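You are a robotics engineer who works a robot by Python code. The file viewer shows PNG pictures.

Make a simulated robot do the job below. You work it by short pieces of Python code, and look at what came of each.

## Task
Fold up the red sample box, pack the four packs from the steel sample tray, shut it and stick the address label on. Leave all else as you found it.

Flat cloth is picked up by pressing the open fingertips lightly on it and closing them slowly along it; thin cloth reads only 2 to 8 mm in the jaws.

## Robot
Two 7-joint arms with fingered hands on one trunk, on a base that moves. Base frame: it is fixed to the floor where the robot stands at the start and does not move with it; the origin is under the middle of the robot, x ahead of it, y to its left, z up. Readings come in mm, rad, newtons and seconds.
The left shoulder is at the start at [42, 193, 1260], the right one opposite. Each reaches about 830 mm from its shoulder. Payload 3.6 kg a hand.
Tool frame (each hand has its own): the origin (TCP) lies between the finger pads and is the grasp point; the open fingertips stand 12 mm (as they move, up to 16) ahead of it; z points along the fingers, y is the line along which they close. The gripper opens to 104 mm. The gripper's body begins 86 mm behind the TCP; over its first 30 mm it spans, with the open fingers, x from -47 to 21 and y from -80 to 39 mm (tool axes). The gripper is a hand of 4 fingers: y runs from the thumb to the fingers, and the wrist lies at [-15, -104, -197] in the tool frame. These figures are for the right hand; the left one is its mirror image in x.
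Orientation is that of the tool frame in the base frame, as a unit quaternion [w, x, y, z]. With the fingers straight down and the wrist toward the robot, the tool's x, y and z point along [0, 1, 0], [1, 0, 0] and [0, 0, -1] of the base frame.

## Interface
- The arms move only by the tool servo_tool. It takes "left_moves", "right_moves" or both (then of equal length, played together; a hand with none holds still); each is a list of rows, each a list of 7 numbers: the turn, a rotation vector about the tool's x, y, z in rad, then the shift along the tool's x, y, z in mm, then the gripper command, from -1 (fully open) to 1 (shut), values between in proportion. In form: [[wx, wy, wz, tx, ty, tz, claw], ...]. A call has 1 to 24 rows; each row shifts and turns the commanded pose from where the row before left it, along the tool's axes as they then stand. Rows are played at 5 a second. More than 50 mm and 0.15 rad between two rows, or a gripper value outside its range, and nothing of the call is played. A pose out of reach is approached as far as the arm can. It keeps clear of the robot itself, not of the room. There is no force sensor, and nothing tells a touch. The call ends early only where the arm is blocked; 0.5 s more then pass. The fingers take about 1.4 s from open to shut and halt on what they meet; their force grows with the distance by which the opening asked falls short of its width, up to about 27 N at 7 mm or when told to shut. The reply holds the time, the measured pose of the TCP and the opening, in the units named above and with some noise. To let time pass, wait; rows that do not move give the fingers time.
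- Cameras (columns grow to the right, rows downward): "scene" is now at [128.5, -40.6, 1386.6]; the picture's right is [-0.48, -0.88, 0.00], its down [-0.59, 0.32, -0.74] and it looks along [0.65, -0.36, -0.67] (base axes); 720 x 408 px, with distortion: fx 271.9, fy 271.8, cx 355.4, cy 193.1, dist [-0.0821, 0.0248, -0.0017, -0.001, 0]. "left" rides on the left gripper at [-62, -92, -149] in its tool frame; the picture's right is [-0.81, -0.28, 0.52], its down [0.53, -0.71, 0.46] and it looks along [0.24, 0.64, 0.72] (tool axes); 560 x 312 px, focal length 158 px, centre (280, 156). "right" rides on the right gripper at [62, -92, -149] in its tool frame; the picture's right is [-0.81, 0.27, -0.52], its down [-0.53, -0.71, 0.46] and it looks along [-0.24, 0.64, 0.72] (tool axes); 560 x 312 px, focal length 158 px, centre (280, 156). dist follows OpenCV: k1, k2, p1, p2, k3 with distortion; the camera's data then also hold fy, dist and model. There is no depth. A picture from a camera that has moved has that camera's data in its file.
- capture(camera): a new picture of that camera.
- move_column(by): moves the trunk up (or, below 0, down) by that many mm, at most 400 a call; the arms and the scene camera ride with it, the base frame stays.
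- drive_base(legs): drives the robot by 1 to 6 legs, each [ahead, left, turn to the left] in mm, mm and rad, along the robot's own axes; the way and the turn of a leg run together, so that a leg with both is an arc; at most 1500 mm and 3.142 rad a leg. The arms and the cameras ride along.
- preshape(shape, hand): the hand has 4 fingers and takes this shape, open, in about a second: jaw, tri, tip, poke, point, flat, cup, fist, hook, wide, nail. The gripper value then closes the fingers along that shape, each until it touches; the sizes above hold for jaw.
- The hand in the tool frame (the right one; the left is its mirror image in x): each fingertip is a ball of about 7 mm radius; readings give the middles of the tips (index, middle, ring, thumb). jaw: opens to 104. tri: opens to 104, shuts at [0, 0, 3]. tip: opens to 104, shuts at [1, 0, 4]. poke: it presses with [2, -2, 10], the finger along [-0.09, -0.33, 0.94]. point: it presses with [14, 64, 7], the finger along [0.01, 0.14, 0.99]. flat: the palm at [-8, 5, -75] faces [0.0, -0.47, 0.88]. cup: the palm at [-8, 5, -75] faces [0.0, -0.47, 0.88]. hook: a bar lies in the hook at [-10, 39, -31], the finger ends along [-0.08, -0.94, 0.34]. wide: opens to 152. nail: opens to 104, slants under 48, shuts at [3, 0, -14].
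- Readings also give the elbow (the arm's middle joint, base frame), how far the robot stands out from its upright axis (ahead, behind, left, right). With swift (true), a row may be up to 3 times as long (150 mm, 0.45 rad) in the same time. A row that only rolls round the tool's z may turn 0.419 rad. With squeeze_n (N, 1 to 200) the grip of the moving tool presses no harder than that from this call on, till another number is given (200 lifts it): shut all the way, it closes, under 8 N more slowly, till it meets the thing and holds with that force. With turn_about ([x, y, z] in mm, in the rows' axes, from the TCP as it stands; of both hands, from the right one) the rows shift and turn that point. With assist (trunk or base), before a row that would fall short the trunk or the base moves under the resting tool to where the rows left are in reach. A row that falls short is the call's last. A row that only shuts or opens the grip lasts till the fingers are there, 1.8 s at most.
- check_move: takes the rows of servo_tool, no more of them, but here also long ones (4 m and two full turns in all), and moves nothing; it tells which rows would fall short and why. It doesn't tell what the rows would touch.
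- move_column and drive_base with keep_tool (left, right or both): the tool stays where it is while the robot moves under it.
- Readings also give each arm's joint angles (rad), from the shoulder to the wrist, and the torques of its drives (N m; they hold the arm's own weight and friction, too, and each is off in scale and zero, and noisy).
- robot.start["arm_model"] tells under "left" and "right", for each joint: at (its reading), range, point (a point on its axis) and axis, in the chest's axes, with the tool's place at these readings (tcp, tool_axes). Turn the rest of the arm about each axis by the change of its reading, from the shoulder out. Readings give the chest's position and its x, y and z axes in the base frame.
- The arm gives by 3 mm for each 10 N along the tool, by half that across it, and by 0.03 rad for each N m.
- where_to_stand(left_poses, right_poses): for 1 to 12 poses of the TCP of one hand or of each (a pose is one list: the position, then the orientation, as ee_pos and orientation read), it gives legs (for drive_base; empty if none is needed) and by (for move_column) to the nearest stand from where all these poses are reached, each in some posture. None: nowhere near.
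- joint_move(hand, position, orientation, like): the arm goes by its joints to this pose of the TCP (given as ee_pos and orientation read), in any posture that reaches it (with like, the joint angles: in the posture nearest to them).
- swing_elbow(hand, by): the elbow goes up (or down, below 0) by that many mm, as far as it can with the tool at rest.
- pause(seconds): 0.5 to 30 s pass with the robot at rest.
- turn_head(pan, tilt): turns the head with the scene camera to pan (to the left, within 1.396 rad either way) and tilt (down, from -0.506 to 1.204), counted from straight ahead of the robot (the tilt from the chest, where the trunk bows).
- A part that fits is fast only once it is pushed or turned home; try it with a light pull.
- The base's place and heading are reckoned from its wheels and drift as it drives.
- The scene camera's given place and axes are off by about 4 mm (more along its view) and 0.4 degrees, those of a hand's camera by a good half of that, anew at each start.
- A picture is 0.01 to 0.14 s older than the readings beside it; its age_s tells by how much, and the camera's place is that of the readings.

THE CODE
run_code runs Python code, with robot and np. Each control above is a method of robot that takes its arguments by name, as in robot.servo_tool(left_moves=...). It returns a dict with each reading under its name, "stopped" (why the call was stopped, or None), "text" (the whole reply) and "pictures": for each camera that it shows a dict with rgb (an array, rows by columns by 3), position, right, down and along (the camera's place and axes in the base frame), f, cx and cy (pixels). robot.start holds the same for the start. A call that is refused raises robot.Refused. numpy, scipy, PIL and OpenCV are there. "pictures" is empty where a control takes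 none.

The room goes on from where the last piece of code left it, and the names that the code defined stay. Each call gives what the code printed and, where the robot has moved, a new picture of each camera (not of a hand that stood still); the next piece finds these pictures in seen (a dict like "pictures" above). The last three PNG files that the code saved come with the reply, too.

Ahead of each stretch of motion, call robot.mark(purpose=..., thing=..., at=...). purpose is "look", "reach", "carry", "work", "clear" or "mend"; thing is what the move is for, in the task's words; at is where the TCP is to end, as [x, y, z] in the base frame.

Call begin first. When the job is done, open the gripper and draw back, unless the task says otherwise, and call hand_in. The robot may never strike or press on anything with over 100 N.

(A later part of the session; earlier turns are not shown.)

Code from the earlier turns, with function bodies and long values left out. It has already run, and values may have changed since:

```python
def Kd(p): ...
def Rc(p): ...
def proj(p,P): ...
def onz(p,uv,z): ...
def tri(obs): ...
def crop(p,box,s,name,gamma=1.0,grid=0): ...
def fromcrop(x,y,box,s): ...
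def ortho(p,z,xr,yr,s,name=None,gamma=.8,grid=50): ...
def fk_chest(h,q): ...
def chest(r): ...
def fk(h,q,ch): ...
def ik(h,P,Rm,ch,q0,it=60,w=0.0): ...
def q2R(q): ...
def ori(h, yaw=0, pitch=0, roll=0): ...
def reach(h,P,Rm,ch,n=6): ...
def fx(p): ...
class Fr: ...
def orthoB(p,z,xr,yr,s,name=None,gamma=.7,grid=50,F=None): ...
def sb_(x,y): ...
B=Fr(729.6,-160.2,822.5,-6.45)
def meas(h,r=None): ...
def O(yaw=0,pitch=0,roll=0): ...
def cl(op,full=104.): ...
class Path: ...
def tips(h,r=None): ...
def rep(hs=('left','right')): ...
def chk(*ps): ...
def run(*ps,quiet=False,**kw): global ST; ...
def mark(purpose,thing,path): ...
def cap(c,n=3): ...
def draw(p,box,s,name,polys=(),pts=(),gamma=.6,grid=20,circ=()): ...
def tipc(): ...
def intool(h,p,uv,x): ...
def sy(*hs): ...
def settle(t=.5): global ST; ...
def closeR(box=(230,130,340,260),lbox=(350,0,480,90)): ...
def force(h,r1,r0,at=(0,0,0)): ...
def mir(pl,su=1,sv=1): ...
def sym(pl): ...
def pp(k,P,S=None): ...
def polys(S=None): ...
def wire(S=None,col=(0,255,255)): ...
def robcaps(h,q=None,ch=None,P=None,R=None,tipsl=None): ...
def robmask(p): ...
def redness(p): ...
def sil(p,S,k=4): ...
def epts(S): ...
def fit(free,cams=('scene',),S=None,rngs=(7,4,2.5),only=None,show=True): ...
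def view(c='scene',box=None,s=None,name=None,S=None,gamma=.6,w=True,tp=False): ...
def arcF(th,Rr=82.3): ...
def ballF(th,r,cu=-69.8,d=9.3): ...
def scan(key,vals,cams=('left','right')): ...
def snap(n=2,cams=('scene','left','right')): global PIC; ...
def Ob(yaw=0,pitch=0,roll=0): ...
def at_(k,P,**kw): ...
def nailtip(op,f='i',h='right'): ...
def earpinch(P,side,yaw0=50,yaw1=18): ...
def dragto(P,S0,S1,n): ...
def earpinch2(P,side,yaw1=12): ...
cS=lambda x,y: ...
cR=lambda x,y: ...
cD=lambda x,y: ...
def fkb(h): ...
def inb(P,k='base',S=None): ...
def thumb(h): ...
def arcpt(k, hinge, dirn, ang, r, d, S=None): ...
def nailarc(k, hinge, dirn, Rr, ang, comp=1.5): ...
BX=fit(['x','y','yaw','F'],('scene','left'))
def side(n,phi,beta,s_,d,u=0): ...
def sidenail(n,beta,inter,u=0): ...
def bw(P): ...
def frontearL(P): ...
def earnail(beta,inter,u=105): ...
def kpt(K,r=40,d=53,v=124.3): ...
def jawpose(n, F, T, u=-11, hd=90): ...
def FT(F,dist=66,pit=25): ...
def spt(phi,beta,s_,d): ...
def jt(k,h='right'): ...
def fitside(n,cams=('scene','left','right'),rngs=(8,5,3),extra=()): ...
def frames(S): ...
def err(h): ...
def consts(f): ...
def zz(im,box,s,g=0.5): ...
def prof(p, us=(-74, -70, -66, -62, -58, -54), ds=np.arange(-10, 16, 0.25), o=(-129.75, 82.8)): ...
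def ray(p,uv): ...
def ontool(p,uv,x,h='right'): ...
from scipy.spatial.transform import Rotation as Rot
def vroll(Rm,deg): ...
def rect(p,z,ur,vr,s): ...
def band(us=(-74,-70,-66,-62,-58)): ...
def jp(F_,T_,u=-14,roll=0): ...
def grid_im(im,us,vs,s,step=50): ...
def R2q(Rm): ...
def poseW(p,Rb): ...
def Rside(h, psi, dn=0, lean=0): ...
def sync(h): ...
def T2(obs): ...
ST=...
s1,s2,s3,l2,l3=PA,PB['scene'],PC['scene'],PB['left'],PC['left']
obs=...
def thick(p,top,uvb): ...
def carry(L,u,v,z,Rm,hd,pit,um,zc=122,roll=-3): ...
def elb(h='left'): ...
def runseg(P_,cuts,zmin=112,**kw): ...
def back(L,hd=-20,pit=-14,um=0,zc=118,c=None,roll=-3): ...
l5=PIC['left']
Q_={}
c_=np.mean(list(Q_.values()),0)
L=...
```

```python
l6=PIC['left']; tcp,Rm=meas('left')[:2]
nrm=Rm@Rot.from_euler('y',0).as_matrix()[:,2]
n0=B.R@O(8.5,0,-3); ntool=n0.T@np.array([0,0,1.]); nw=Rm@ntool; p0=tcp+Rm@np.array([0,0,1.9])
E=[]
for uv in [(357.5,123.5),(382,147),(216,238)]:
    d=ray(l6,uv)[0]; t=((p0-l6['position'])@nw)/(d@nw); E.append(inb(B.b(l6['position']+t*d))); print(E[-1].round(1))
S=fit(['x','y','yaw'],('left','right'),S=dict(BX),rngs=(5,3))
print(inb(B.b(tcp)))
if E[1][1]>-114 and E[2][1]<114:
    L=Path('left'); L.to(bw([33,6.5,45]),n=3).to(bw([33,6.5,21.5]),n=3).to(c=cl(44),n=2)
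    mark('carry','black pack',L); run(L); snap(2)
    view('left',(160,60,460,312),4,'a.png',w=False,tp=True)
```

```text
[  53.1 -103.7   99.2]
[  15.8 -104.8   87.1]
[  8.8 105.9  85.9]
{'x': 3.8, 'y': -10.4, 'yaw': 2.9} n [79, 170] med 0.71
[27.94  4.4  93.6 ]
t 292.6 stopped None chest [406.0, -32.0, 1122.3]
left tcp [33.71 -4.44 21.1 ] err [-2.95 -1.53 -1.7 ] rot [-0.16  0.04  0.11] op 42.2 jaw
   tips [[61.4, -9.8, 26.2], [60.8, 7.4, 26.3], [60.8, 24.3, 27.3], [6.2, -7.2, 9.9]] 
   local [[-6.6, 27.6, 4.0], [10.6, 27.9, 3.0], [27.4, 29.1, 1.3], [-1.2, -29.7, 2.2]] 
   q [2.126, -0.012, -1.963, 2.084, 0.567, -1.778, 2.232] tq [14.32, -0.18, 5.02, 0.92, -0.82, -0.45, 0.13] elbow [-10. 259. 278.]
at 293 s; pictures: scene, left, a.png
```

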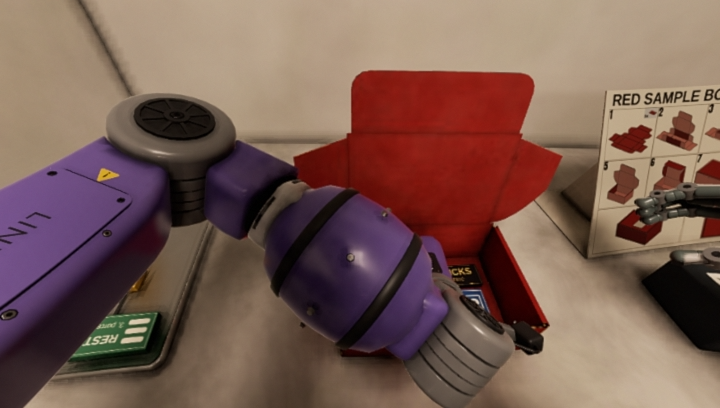

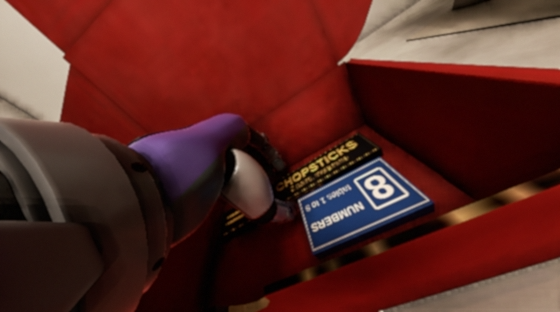

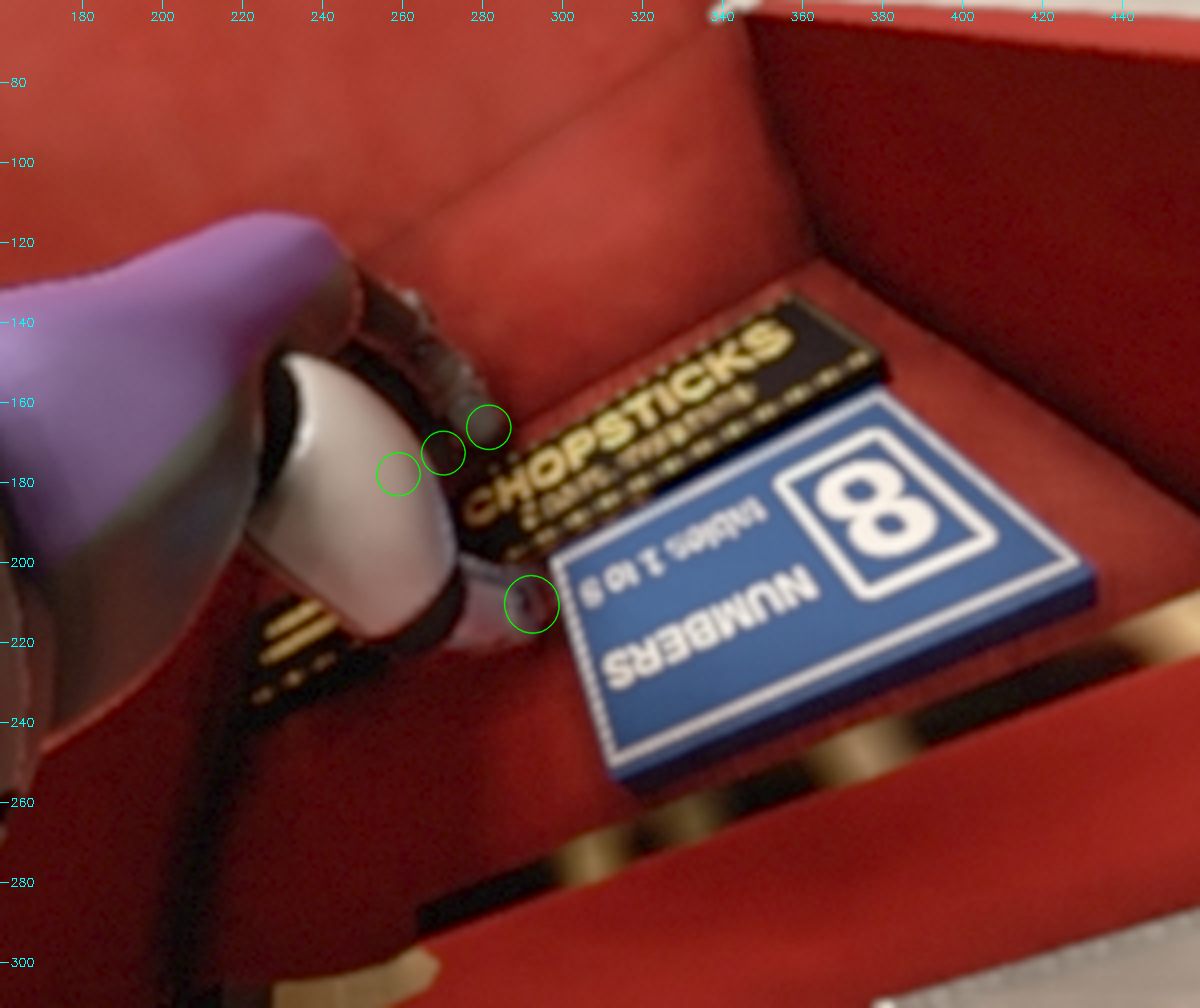

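```python
L=Path('left'); L.by((-2,2,10),n=1).by((-10,2,10),n=1)
mark('clear','black pack',L); run(L,quiet=True)
robot.mark(purpose='clear',thing='black pack',at=[float(x) for x in B.w(L.p+np.array([0,0,120.]))])
ST=robot.move_column(by=120,keep_tool='right'); print(ST['stopped']); rep()
sync('left')
L=Path('left'); L.to((5,150,150),O(-5,0,-3),cl(70),n=4).to((20,330,125),O(2,0,-3),cl(90),n=5).to((33,514,56),O(8,0,-3),cl(94),n=6)
L.smooth(2)
t_=chk(L)
if 'every row' in t_:
    mark('reach','yellow pack on the steel sample tray',L); runseg(L,[8]); rep(('left',))
snap(3)
view('left',(200,100,440,312),5,'a.png',w=False,tp=True)
view('scene',None,2,'b.png',w=False,tp=True)
```

```text
None
t 295.9 stopped None chest [375.5, -29.0, 1245.6]
left tcp [ 24.67   0.78 159.6 ] err [  0.    -0.31 116.8 ] rot [ 0.03 -0.12  0.06] op 44.0 jaw
   tips [[53.3, -3.8, 165.1], [52.9, 13.5, 163.8], [51.8, 29.5, 166.0], [-2.6, -1.0, 147.7]] 
   local [[-5.8, 28.7, 3.9], [11.5, 28.7, 4.3], [27.4, 29.1, 1.3], [-0.2, -29.7, 2.8]] 
   q [1.243, 0.096, -1.375, 2.075, -0.072, -1.946, 1.4] tq [12.89, -4.87, 4.15, 4.59, -0.99, 0.2, 0.14] elbow [-108.  291.  219.]
right tcp [   1.43 -272.56  180.8 ] err [ 0.09  0.11 -0.7 ] rot [0. 0. 0.] op 67.2 jaw
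   tips [[43.1, -277.8, 183.8], [40.4, -288.5, 170.1], [36.2, -300.6, 157.4], [-38.2, -257.9, 179.2]] 
   local [[6.8, 41.3, 4.5], [-10.7, 42.0, 3.4], [-28.4, 41.6, 0.3], [-0.2, -42.2, 2.5]] 
   q [-1.042, 1.22, 1.016, 1.962, 2.52, -0.391, -0.159] tq [0.67, 2.52, 4.93, 2.23, 0.23, 0.23, 0.09] elbow [-420. -405.  387.]
check 15 : every row is in reach
left fingertips at the last pose, as now bent (base frame): [[848.0, 341.0, 875.0], [847.0, 358.0, 874.0], [847.0, 374.0, 876.0], [789.0, 345.0, 876.0]]
8 elbow [-252.  558.  297.] tcp [ 13. 294. 133.] None
15 elbow [-325.  597.  379.] tcp [ 33. 516.  54.] None
t 299.8 stopped None chest [375.5, -28.8, 1245.6]
left tcp [ 33.2 516.4  53.7] err [ 0.2  2.4 -2.3] rot [-0.25  0.01 -0.01] op 93.7 jaw
   tips [[88.4, 517.9, 50.2], [85.0, 534.0, 49.8], [83.9, 550.9, 51.9], [-21.8, 508.6, 50.3]] 
   local [[-6.0, 54.9, 3.8], [10.4, 53.7, 3.3], [27.2, 55.0, 0.2], [0.1, -55.5, 3.4]] 
   q [0.681, 1.491, -0.796, 1.861, 0.873, -0.586, 0.845] tq [7.84, 18.91, 5.72, 2.06, -0.26, 0.47, 0.15] elbow [-325.  597.  379.]
at 300 s; pictures: scene, left, a.png, b.png
```

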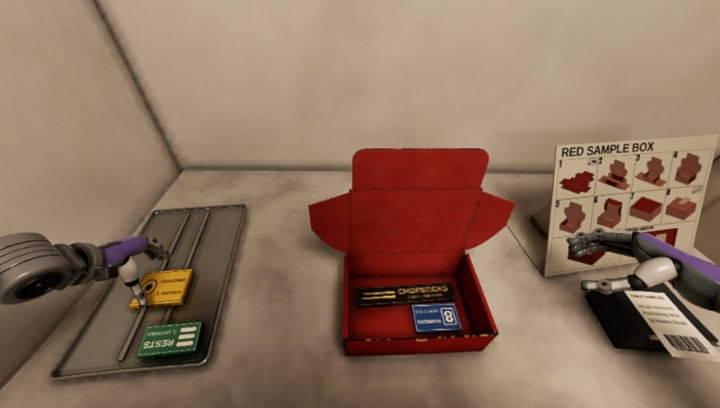

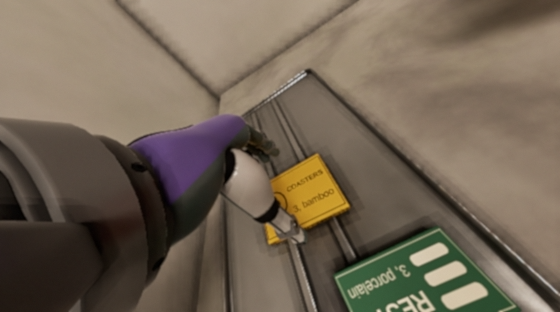

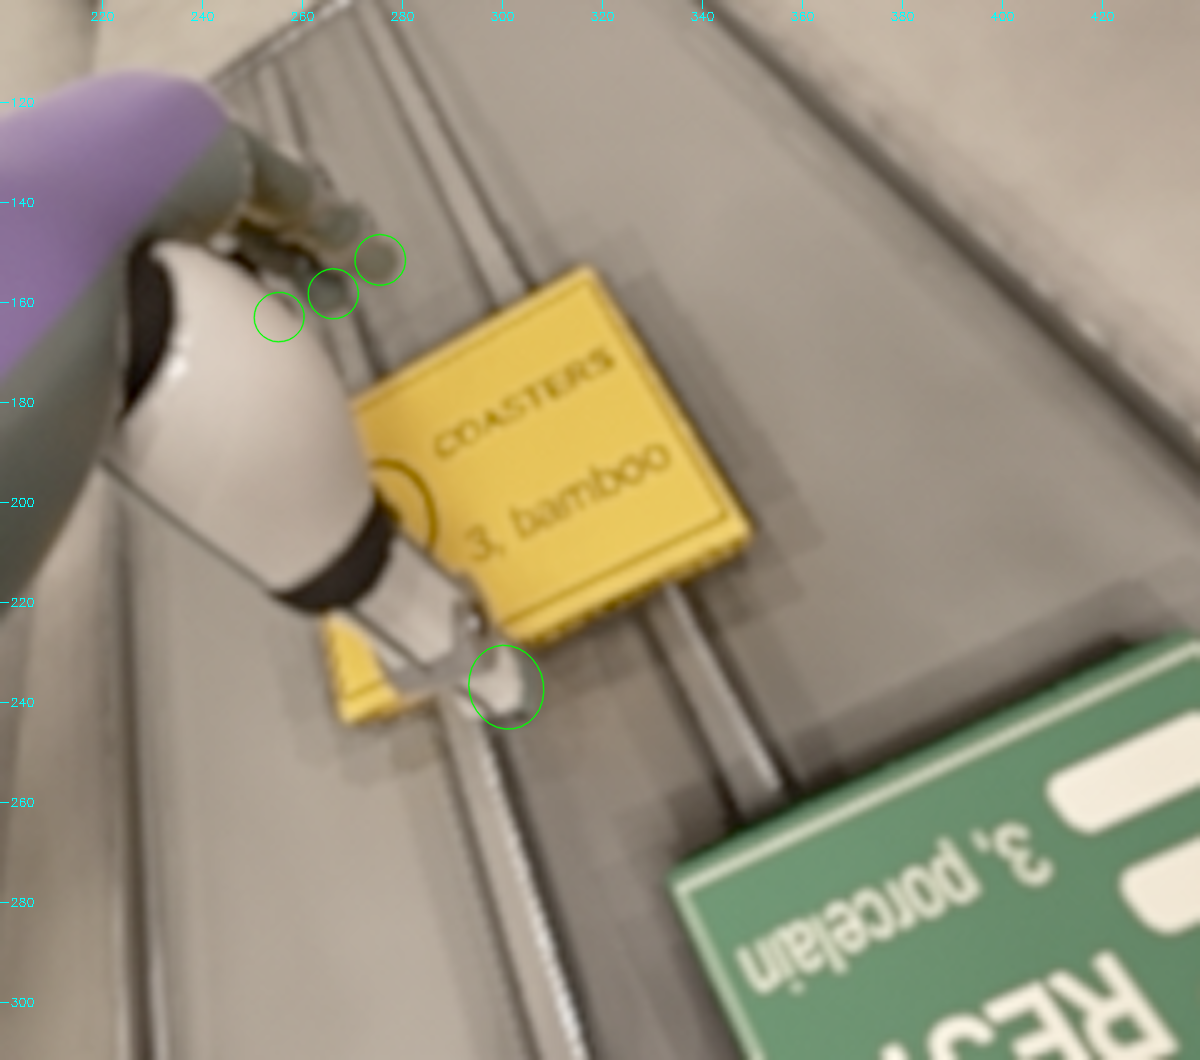

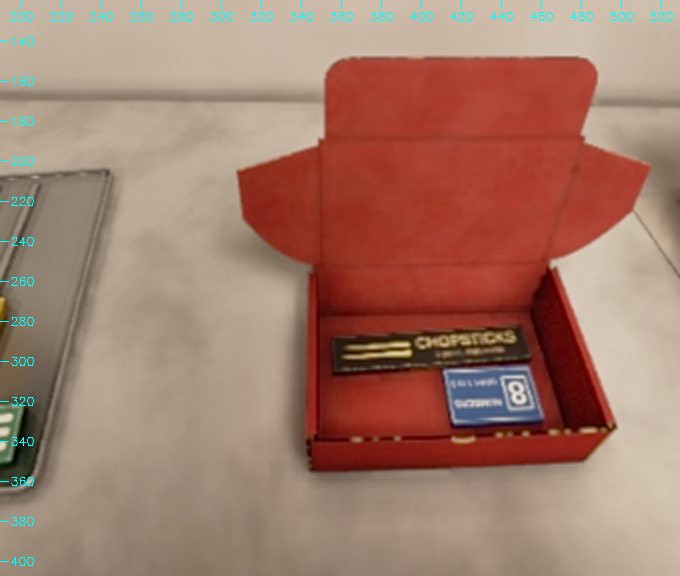

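```python
l7=PIC['left']; s7=PIC['scene']
crop(s7,(0,150,240,408),4,'a.png',gamma=0.8,grid=20)
for uv in [(180,169),(120,240),(60,313),(5,381)]: print(B.b(onz(s7,uv,822.5)[0]).round(0))
Q_={}
for k,uv in [('yFR',(317,152)),('yNR',(349.5,204.5)),('yNL',(268,242.5))]:
    Q_[k]=B.b(onz(l7,uv,822.5+22)[0]); print(k,Q_[k].round(1))
print((Q_['yFR']+Q_['yNL'])/2, np.degrees(np.arctan2(Q_['yNR'][0]-Q_['yNL'][0],Q_['yNL'][1]-Q_['yNR'][1])),np.linalg.norm(Q_['yFR']-Q_['yNR']))
print(B.b(onz(l7,(333,274),822.5+27)[0]), B.b(onz(l7,(439,227.5),822.5+16)[0]))
S=fit(['x','y','yaw','K','lid'],('scene',),S=dict(BX),rngs=(5,3))
```

```text
[488. 716.   0.]
[172. 721.   0.]
[-24. 718.   0.]
[-138.  704.    0.]
yFR [ 79.5 468.6  22. ]
yNR [  0.4 457.2  22. ]
yNL [-13.1 561.3  22. ]
[ 33.18 514.94  22.  ] 7.386028762632687 79.90257236524643
[-53.54 494.54  27.  ] [-36.97 398.81  16.  ]
{'x': 3.7, 'y': -9.1, 'yaw': 1.9, 'K': 84.9, 'lid': -3.1} n [335] med 0.33
at 300 s; pictures: a.png
```

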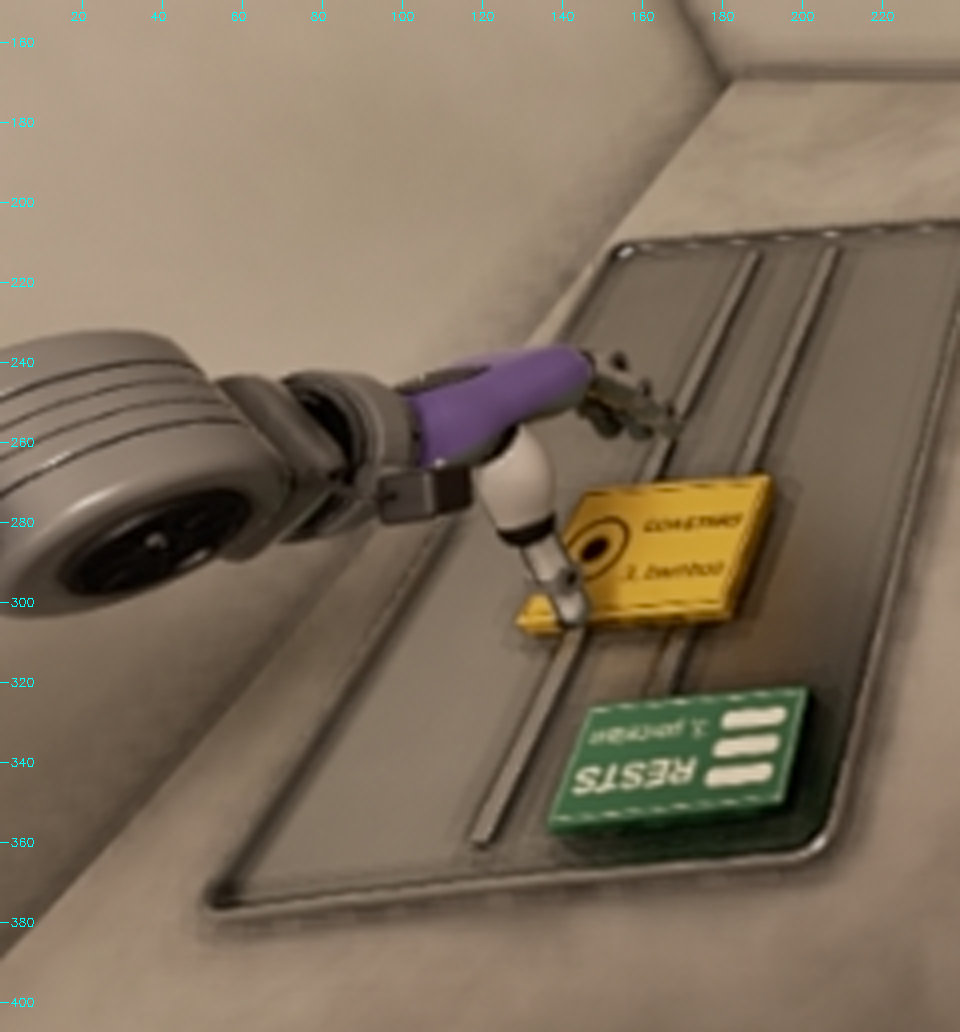

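```python
L=Path('left'); L.to((33,513,23),O(7.5,0,-3),n=4,ease=True).to(c=cl(84),n=1).to(c=1,n=2)
mark('reach','yellow pack on the steel sample tray',L)
run(L)
if 72<ST['left_opening']<86:
    L=Path('left'); L.by((0,0,8),n=1).by((0,-8,28),n=2)
    a=bw([-2,-30,0]); zc=122
    L.to((25,400,zc-15),O(3,-2,-3),n=3).to((15,290,zc),O(-3,-4,-3),n=3).to((2,150,zc),O(-3,-4,-3),n=4).to((a[0],a[1]+15,zc-2),Ob(0,0,-3),n=5).to((a[0],a[1],zc-35),n=1)
    L.smooth(2,2); L.to((a[0],a[1],45),n=2)
    t_=chk(L)
    if 'every row' in t_:
        mark('carry','yellow pack',L); run(L)
snap(2)
view('left',None,2.5,'a.png',tp=True)
```

```text
t 302.4 stopped None chest [375.6, -28.9, 1245.6]
left tcp [ 31.2  511.84  22.2 ] err [-1.8  -1.16 -0.8 ] rot [-0.08  0.02  0.  ] op 76.9 jaw
   tips [[76.1, 511.9, 18.7], [73.3, 528.6, 18.1], [71.2, 544.3, 20.4], [-13.1, 505.6, 19.3]] 
   local [[-5.6, 44.5, 3.8], [11.3, 43.9, 3.5], [27.0, 43.9, 0.3], [-0.3, -44.7, 2.9]] 
   q [0.646, 1.428, -0.812, 1.813, 0.782, -0.553, 0.876] tq [8.25, 18.28, 5.06, 1.7, -0.24, 0.49, 0.16] elbow [-321.  589.  358.]
check 21 : every row is in reach
left fingertips at the last pose, as now bent (base frame): [[770.0, -211.0, 865.0], [771.0, -194.0, 865.0], [772.0, -178.0, 868.0], [682.0, -198.0, 866.0]]
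t 307.0 stopped None chest [375.7, -29.1, 1245.4]
left tcp [  3.64 -41.96  46.8 ] err [ 0.74 -1.41  1.8 ] rot [-0.33  0.09 -0.32] op 75.2 jaw
   tips [[47.4, -46.4, 43.0], [47.0, -29.1, 43.1], [47.2, -12.6, 45.0], [-43.4, -42.8, 44.6]] 
   local [[-5.4, 43.6, 4.0], [11.8, 43.7, 2.9], [28.2, 44.4, 0.1], [0.6, -47.0, 2.3]] 
   q [1.107, 0.012, -1.36, 1.754, 0.101, -1.719, 1.419] tq [12.1, -6.89, 4.03, 5.72, -0.91, 0.25, 0.19] elbow [-139.  263.  186.]
at 307 s; pictures: scene, left, a.png
```

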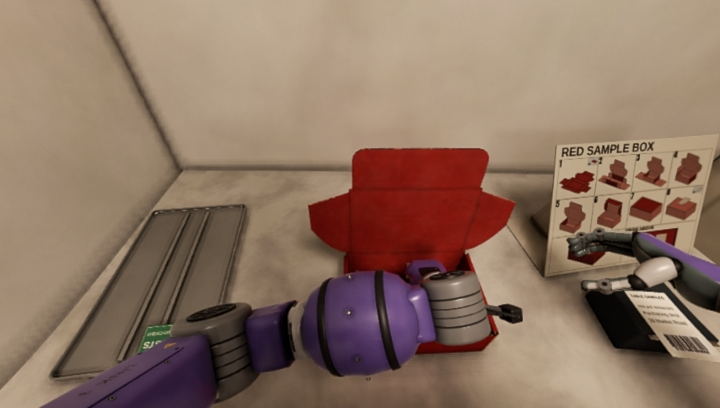

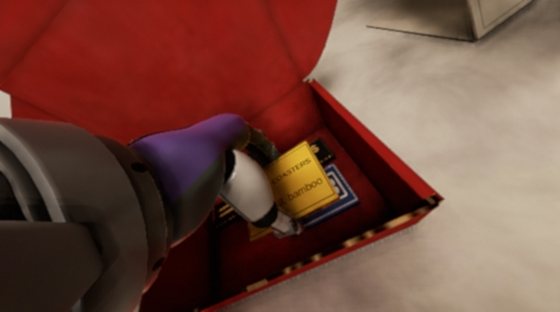

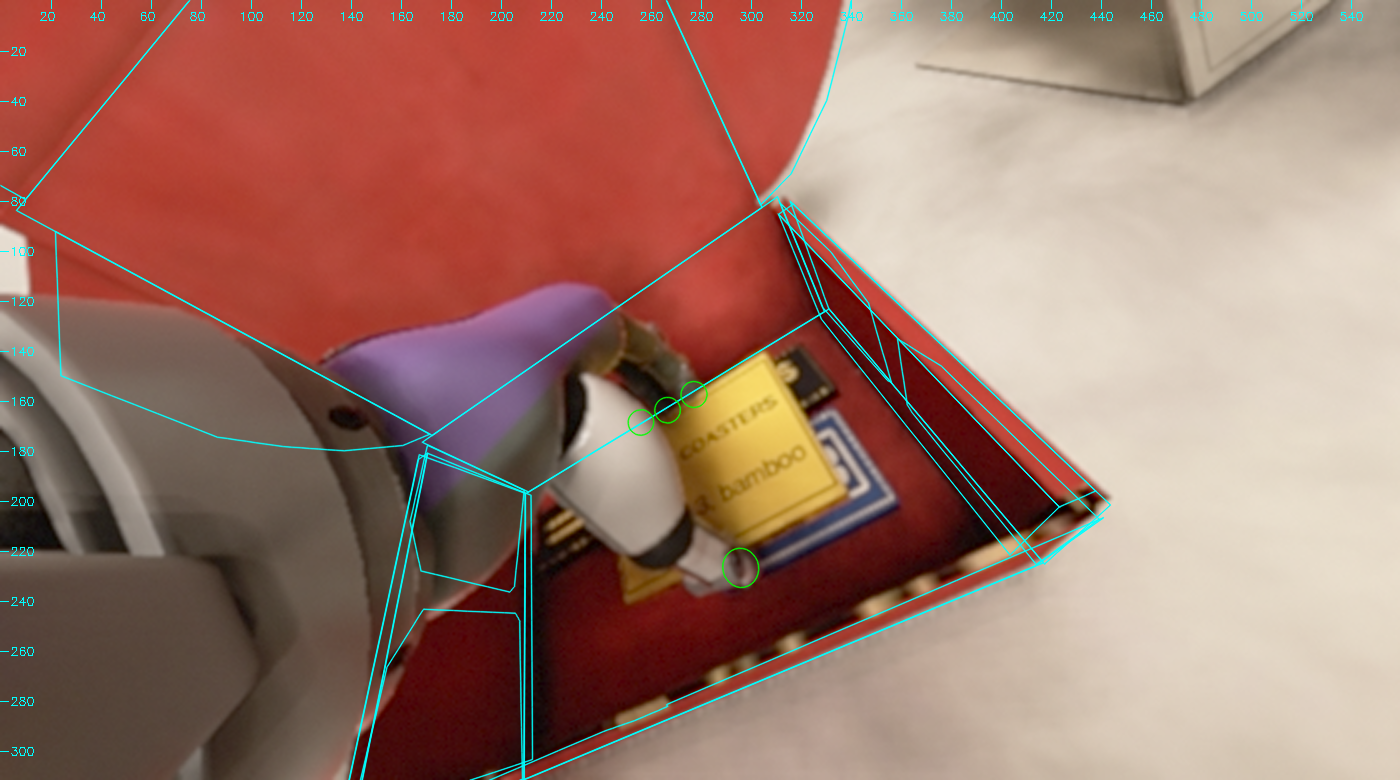

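```python
L=Path('left'); a=bw([-2,-29,0]); L.to((a[0],a[1],24),n=3,ease=True).to(c=cl(88),n=2)
mark('carry','yellow pack',L); run(L)
L=Path('left'); L.by((0,0,42),n=2).to((a[0],a[1]+15,116),n=2,c=cl(80)).to((2,150,120),O(-3,-4,-3),cl(70),n=5).to((5,290,112),O(0,-4,0),cl(63),n=3).to((-40,400,85),O(8,-2,3),n=3).to((-70,452,55),O(10.8,0,3.5),n=3)
L.smooth(2,2)
t_=chk(L)
if 'every row' in t_:
    mark('reach','green pack on the steel sample tray',L); run(L)
snap(3)
view('left',(200,100,440,312),5,'a.png',w=False,tp=True)
view('scene',(60,260,260,408),6,'b.png',w=False,tp=True)
view('scene',(300,230,520,370),5,'c.png',w=False)
```

```text
t 308.9 stopped None chest [375.6, -28.9, 1245.6]
left tcp [  3.06 -39.51  25.7 ] err [0.19 0.04 1.7 ] rot [-0.18  0.28  0.08] op 88.2 jaw
   tips [[53.8, -43.9, 21.6], [53.2, -27.4, 22.5], [53.2, -10.3, 23.9], [-48.5, -41.0, 23.2]] 
   local [[-5.9, 50.6, 4.2], [10.5, 50.5, 2.4], [27.5, 51.1, 0.0], [0.4, -51.6, 2.7]] 
   q [1.093, 0.023, -1.391, 1.716, 0.089, -1.674, 1.45] tq [12.52, -6.97, 4.0, 5.67, -0.73, 0.17, 0.15] elbow [-143.  266.  186.]
check 18 : every row is in reach
left fingertips at the last pose, as now bent (base frame): [[761.0, 294.0, 874.0], [759.0, 311.0, 876.0], [758.0, 328.0, 880.0], [658.0, 292.0, 876.0]]
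t 312.9 stopped None chest [375.5, -28.8, 1245.7]
left tcp [-72.21 449.13  55.7 ] err [-2.21 -2.87  0.7 ] rot [ 0.01  0.36 -0.04] op 63.9 jaw
   tips [[-33.3, 451.6, 51.0], [-36.0, 467.5, 53.0], [-37.3, 483.4, 57.3], [-110.0, 441.2, 53.5]] 
   local [[-5.1, 38.7, 4.2], [11.1, 39.0, 3.2], [27.2, 40.7, -0.2], [-0.9, -38.6, 2.4]] 
   q [0.686, 1.656, -1.066, 2.363, 0.255, -0.876, 1.517] tq [5.42, 14.48, 4.54, 2.97, -0.41, -0.07, 0.12] elbow [-344.  597.  420.]
at 313 s; pictures: scene, left, a.png, b.png, c.png
```

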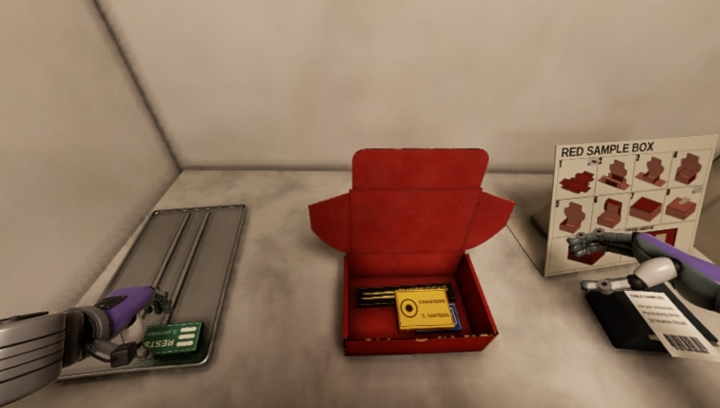

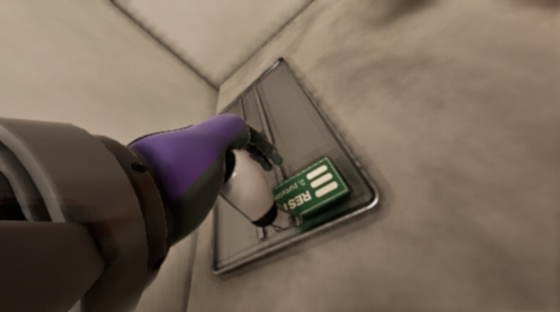

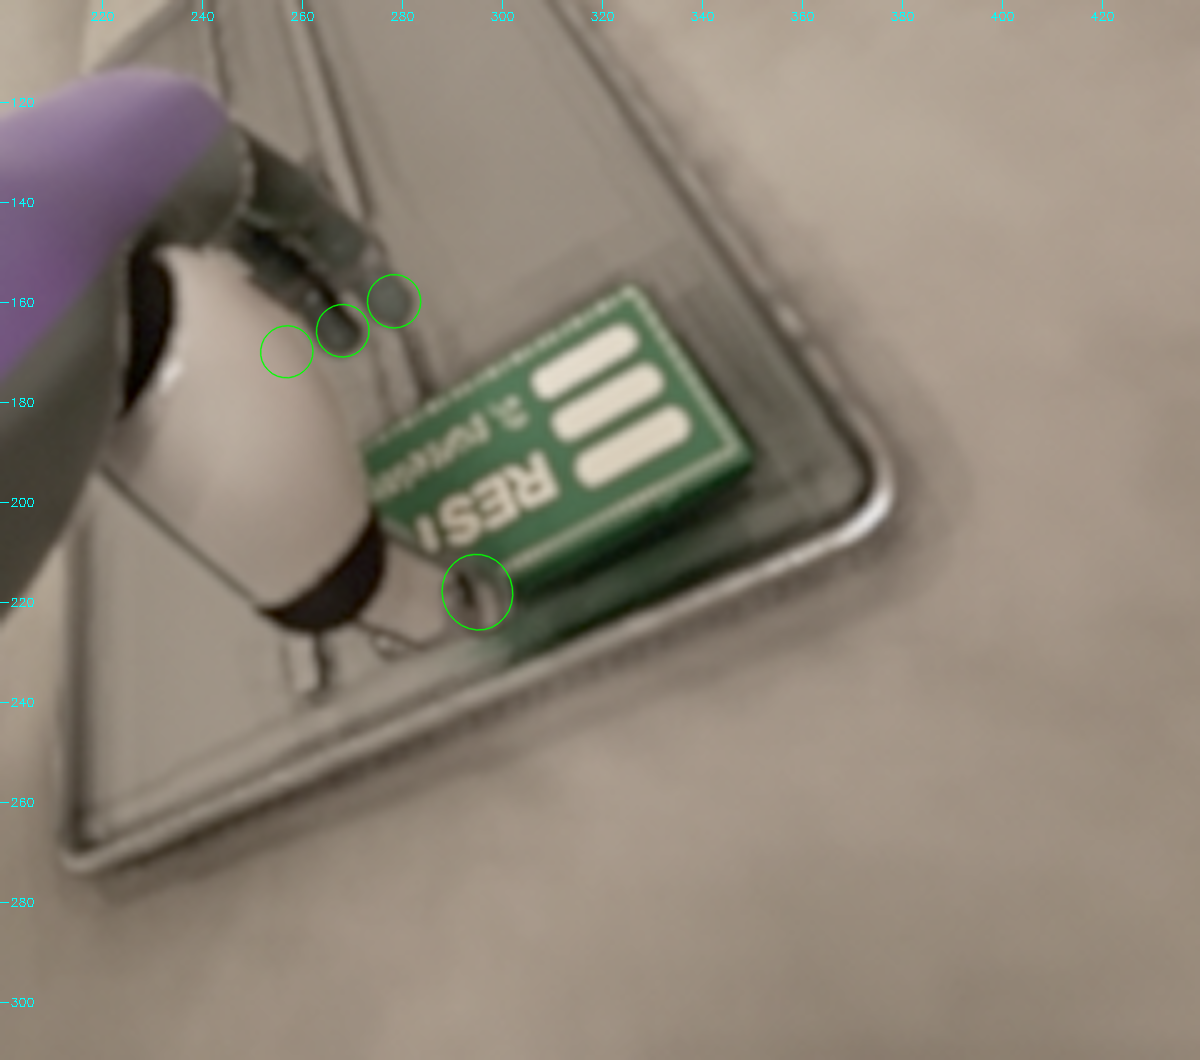

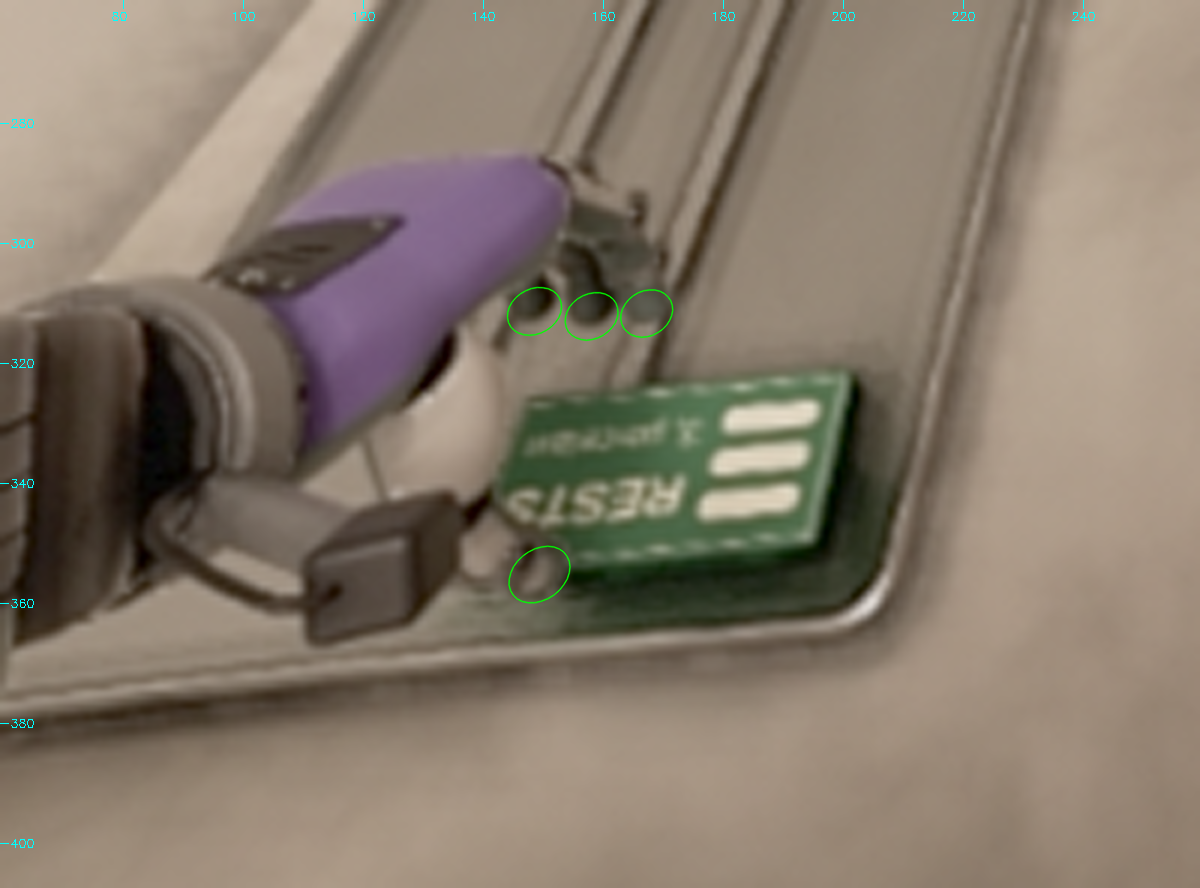

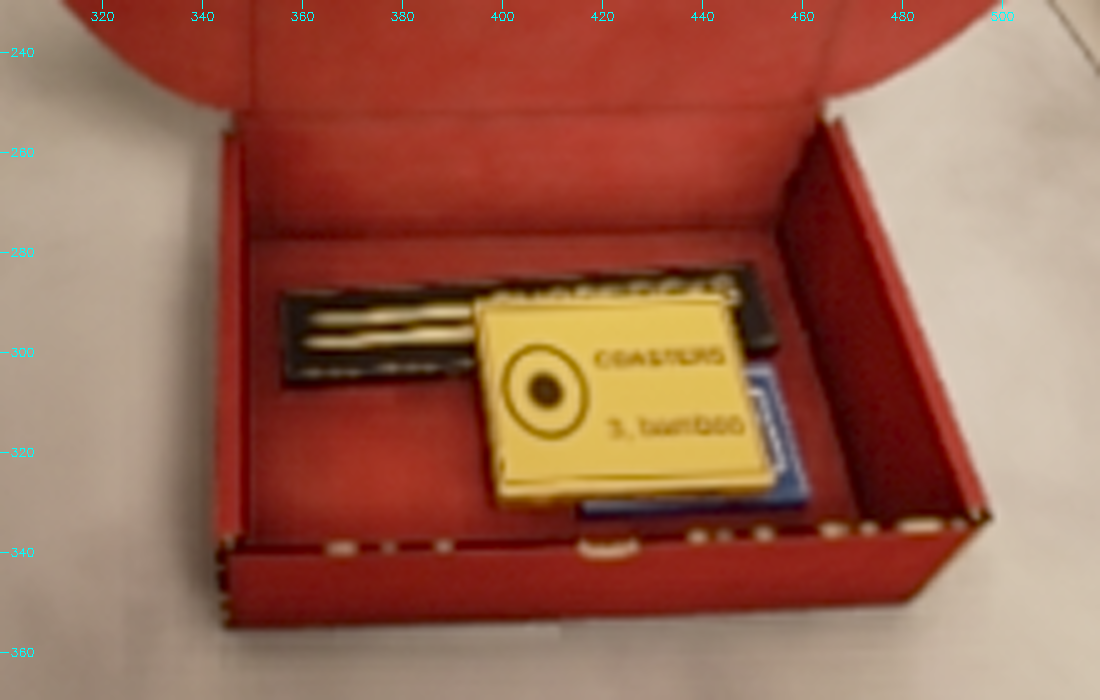

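```python
l8=PIC['left']; s8=PIC['scene']
for z in (6,9,12,15):
    a=np.array([B.b(onz(l8,uv,822.5+z)[0]) for uv in [(340,218.3),(280,244.3)]]); b=np.array([B.b(onz(s8,uv,822.5+z)[0]) for uv in [(185,365),(120,371.5)]]); c=np.array([B.b(onz(s3,uv,822.5+z)[0]) for uv in [(140,367.3),(70,374.3)]])
    print(z,[round(float(np.interp(445,x[:,1],x[:,0])),1) for x in (a,b,c)])
print(T2([(l8,(214.5,271.5)),(s7,(53,376))]), T2([(l8,(373.5,202)),(s8,(204,361.5))]))
for k,uv,z in [('gFR',(326,156),16.3),('gNR',(350,191.5),16.3),('near',(303,216),23)]:
    print(k,B.b(onz(l8,uv,822.5+z)[0]).round(1))
print(T2([(l8,(326,156)),(s8,(201.5,321.3)),(l7,(439,227.5))]))
```

```text
6 [-116.8, -115.5, -114.1]
9 [-117.5, -116.5, -115.1]
12 [-118.1, -117.5, -116.1]
15 [-118.8, -118.5, -117.1]
(array([-137.7,  615.5,   13.3]), [[-1.1, -1.5], [0.1, 1.7]]) (array([-102.1,  371.3,    0.2]), [[-0.6, -1.6], [-0.4, 1.0]])
gFR [-36.6 398.8  16.3]
gNR [-90.5 387.8  16.3]
near [-102.6  446.2   23. ]
(array([-35.6, 398.5,  15.8]), [[0.1, -0.5], [-0.6, 1.0], [-0.9, -1.8]])
at 313 s; pictures: none, as the robot has not moved
```

```python
L=Path('left'); L.to((-71,453,21.2),O(11,0,3.5),cl(62),n=4,ease=True).to(c=cl(56),n=1).to(c=1,n=2)
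mark('reach','green pack on the steel sample tray',L)
run(L)
if 46<ST['left_opening']<58:
    L=Path('left'); L.by((1,0,8),n=1).by((8,-8,28),n=2)
    a=bw([-4,-18,0]); zc=122
    L.to((-20,380,zc-25),O(5,-2,0),n=3).to((10,290,zc),O(-3,-4,-3),n=3).to((2,150,zc),O(-3,-4,-3),n=4).to((a[0],a[1]+15,zc-2),Ob(0,0,-3),n=5).to((a[0],a[1],zc-35),n=1)
    L.smooth(2,2); L.to((a[0],a[1],55),n=2)
    t_=chk(L)
    if 'every row' in t_:
        mark('carry','green pack',L); run(L)
snap(2)
view('left',None,2.5,'a.png',tp=True)
view('scene',(0,180,300,408),4,'b.png',w=False)
```

```text
t 315.8 stopped None chest [375.5, -28.9, 1245.7]
left tcp [-71.96 452.28  21.3 ] err [-0.96 -0.72  0.1 ] rot [-0.03  0.1  -0.  ] op 49.2 jaw
   tips [[-39.1, 452.8, 16.7], [-43.0, 470.2, 17.8], [-46.2, 485.2, 23.2], [-103.8, 445.7, 18.1]] 
   local [[-6.0, 32.4, 4.2], [11.8, 31.8, 4.2], [27.5, 31.6, -0.3], [-0.6, -32.5, 3.2]] 
   q [0.646, 1.574, -1.103, 2.278, 0.147, -0.86, 1.562] tq [5.06, 15.48, 3.73, 2.77, -0.63, 0.02, 0.14] elbow [-341.  596.  395.]
check 21 : every row is in reach
left fingertips at the last pose, as now bent (base frame): [[756.0, -198.0, 875.0], [758.0, -181.0, 874.0], [760.0, -164.0, 878.0], [693.0, -188.0, 876.0]]
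t 320.4 stopped None chest [375.5, -29.1, 1245.7]
left tcp [  0.42 -30.45  55.1 ] err [-0.08 -1.82  0.1 ] rot [-0.16 -0.05  0.17] op 48.3 jaw
   tips [[31.6, -36.0, 51.5], [30.6, -17.9, 49.8], [31.0, -1.8, 53.9], [-33.6, -30.8, 51.9]] 
   local [[-6.5, 31.0, 4.0], [11.7, 30.6, 4.7], [27.5, 31.6, -0.3], [1.0, -34.0, 3.1]] 
   q [1.161, 0.052, -1.401, 1.81, 0.159, -1.747, 1.48] tq [12.15, -6.77, 3.87, 5.53, -0.85, 0.18, 0.21] elbow [-124.  273.  198.]
at 320 s; pictures: scene, left, a.png, b.png
```

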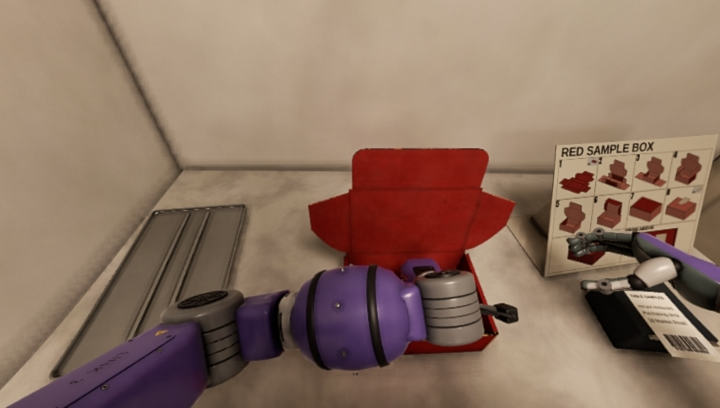

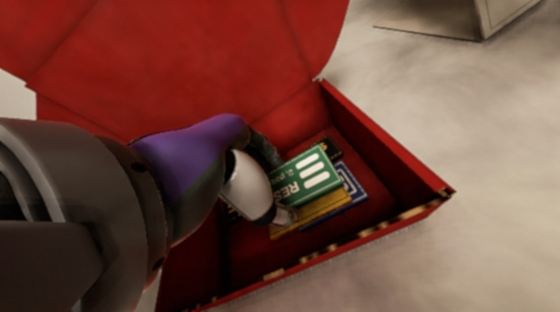

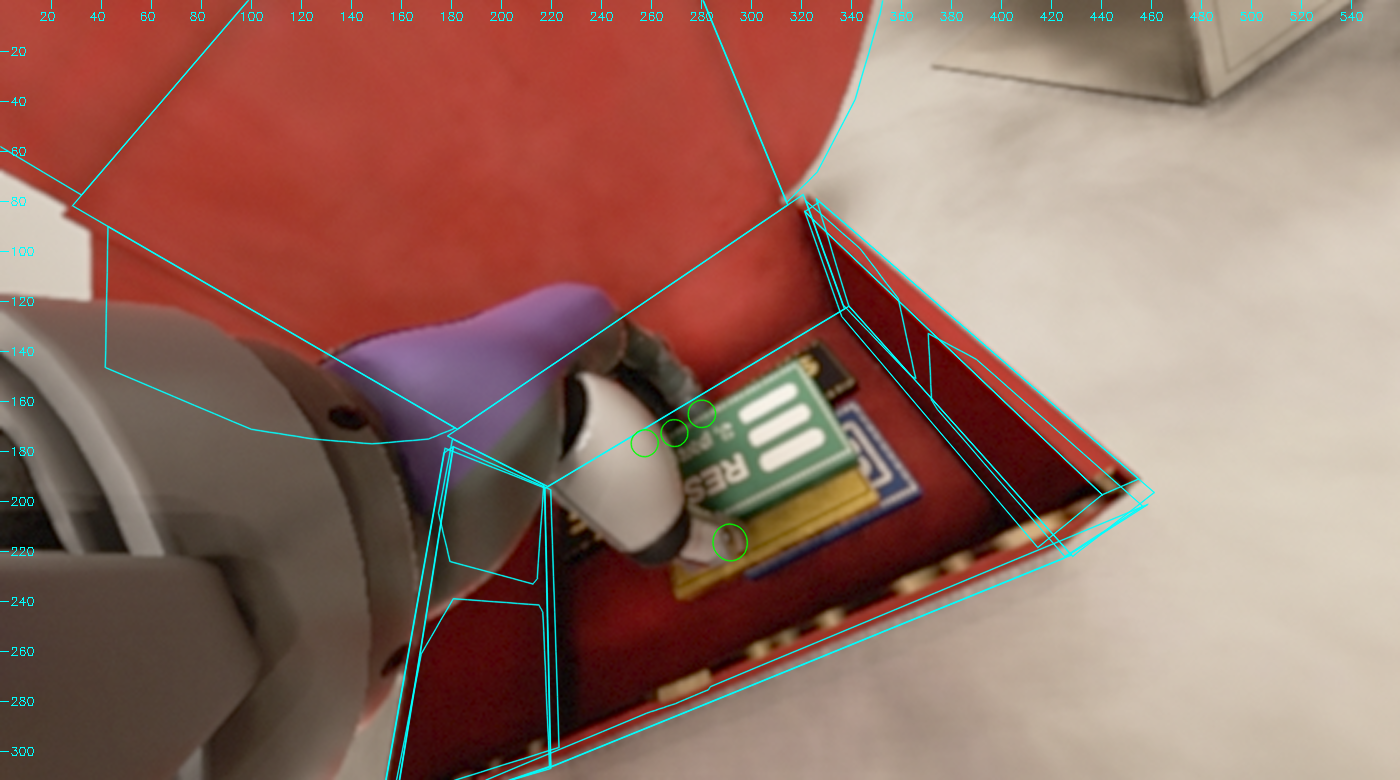

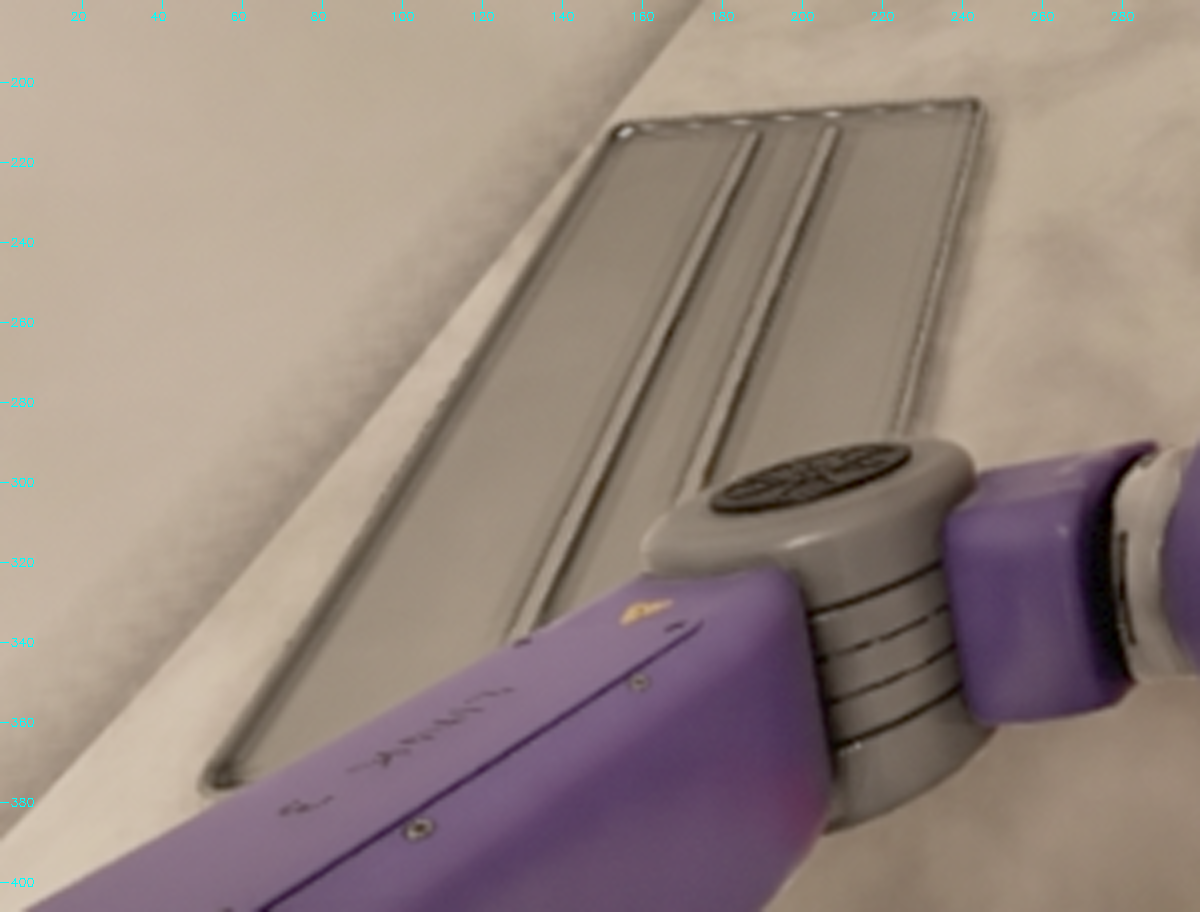

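```python
L=Path('left'); a=bw([-4,-17,0]); L.to((a[0],a[1],36.5),n=3,ease=True).to(c=cl(62),n=2)
mark('carry','green pack',L); run(L)
robot.mark(purpose='clear',thing='green pack',at=[float(x) for x in B.w(L.p+np.array([0,0,68.]))])
ST=robot.move_column(by=68,keep_tool='right'); print(ST['stopped']); rep()
sync('left'); sync('right')
snap(3)
S=fit(['x','y','yaw','K','lid'],('scene',),S=dict(BX),rngs=(5,3))
view('left',None,2.5,'a.png',tp=True)
view('scene',(290,130,530,360),4.5,'b.png',S=S)
print(B.b(np.array(PIC['scene']['position'])))
```

```text
t 322.4 stopped None chest [375.5, -28.9, 1245.7]
left tcp [  0.41 -28.53  39.  ] err [-0.06 -0.91  2.5 ] rot [-0.16 -0.05  0.17] op 62.7 jaw
   tips [[39.6, -33.3, 35.8], [37.8, -15.4, 34.1], [37.7, 1.1, 37.8], [-39.3, -30.1, 35.8]] 
   local [[-6.0, 39.0, 3.6], [12.0, 37.8, 4.3], [28.3, 38.3, -0.3], [0.0, -39.7, 3.2]] 
   q [1.134, 0.066, -1.419, 1.791, 0.133, -1.705, 1.487] tq [12.23, -6.26, 3.8, 5.06, -0.76, 0.2, 0.1] elbow [-134.  283.  194.]
None
t 324.3 stopped None chest [328.2, -23.7, 1314.8]
left tcp [ -0.6  -29.45 105.9 ] err [-1.06 -1.83 69.4 ] rot [-0.33  0.1  -0.16] op 62.7 jaw
   tips [[38.6, -34.5, 102.6], [36.8, -16.6, 100.8], [36.8, -0.0, 104.5], [-39.6, -30.3, 102.9]] 
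   local [[-6.0, 39.0, 3.6], [12.0, 37.8, 4.3], [28.3, 38.3, -0.3], [0.5, -39.0, 3.0]] 
   q [0.56, -0.112, -0.956, 1.644, -0.22, -1.576, 0.976] tq [11.55, -8.91, 2.01, 7.11, -0.71, 0.4, 0.19] elbow [-256.  229.  216.]
right tcp [   0.67 -272.95  179.7 ] err [-0.67 -0.28 -1.8 ] rot [ 0.18  0.02 -0.07] op 67.2 jaw
   tips [[42.3, -278.3, 182.6], [39.6, -288.9, 169.0], [35.4, -300.9, 156.2], [-38.9, -258.3, 178.1]] 
   local [[6.8, 41.3, 4.5], [-10.7, 42.0, 3.4], [-28.4, 41.6, 0.3], [-0.2, -42.2, 2.5]] 
   q [-0.571, 1.347, 0.195, 1.719, 2.78, -0.342, -0.489] tq [3.14, 13.46, 4.92, 2.14, 0.23, -0.16, 0.11] elbow [-405. -410.  421.]
{'x': 3.4, 'y': -9.7, 'yaw': 2.1, 'K': 84.9, 'lid': -3.0} n [212] med 0.33
[-309.94   91.46  617.8 ]
at 324 s; pictures: scene, left, a.png, b.png
```

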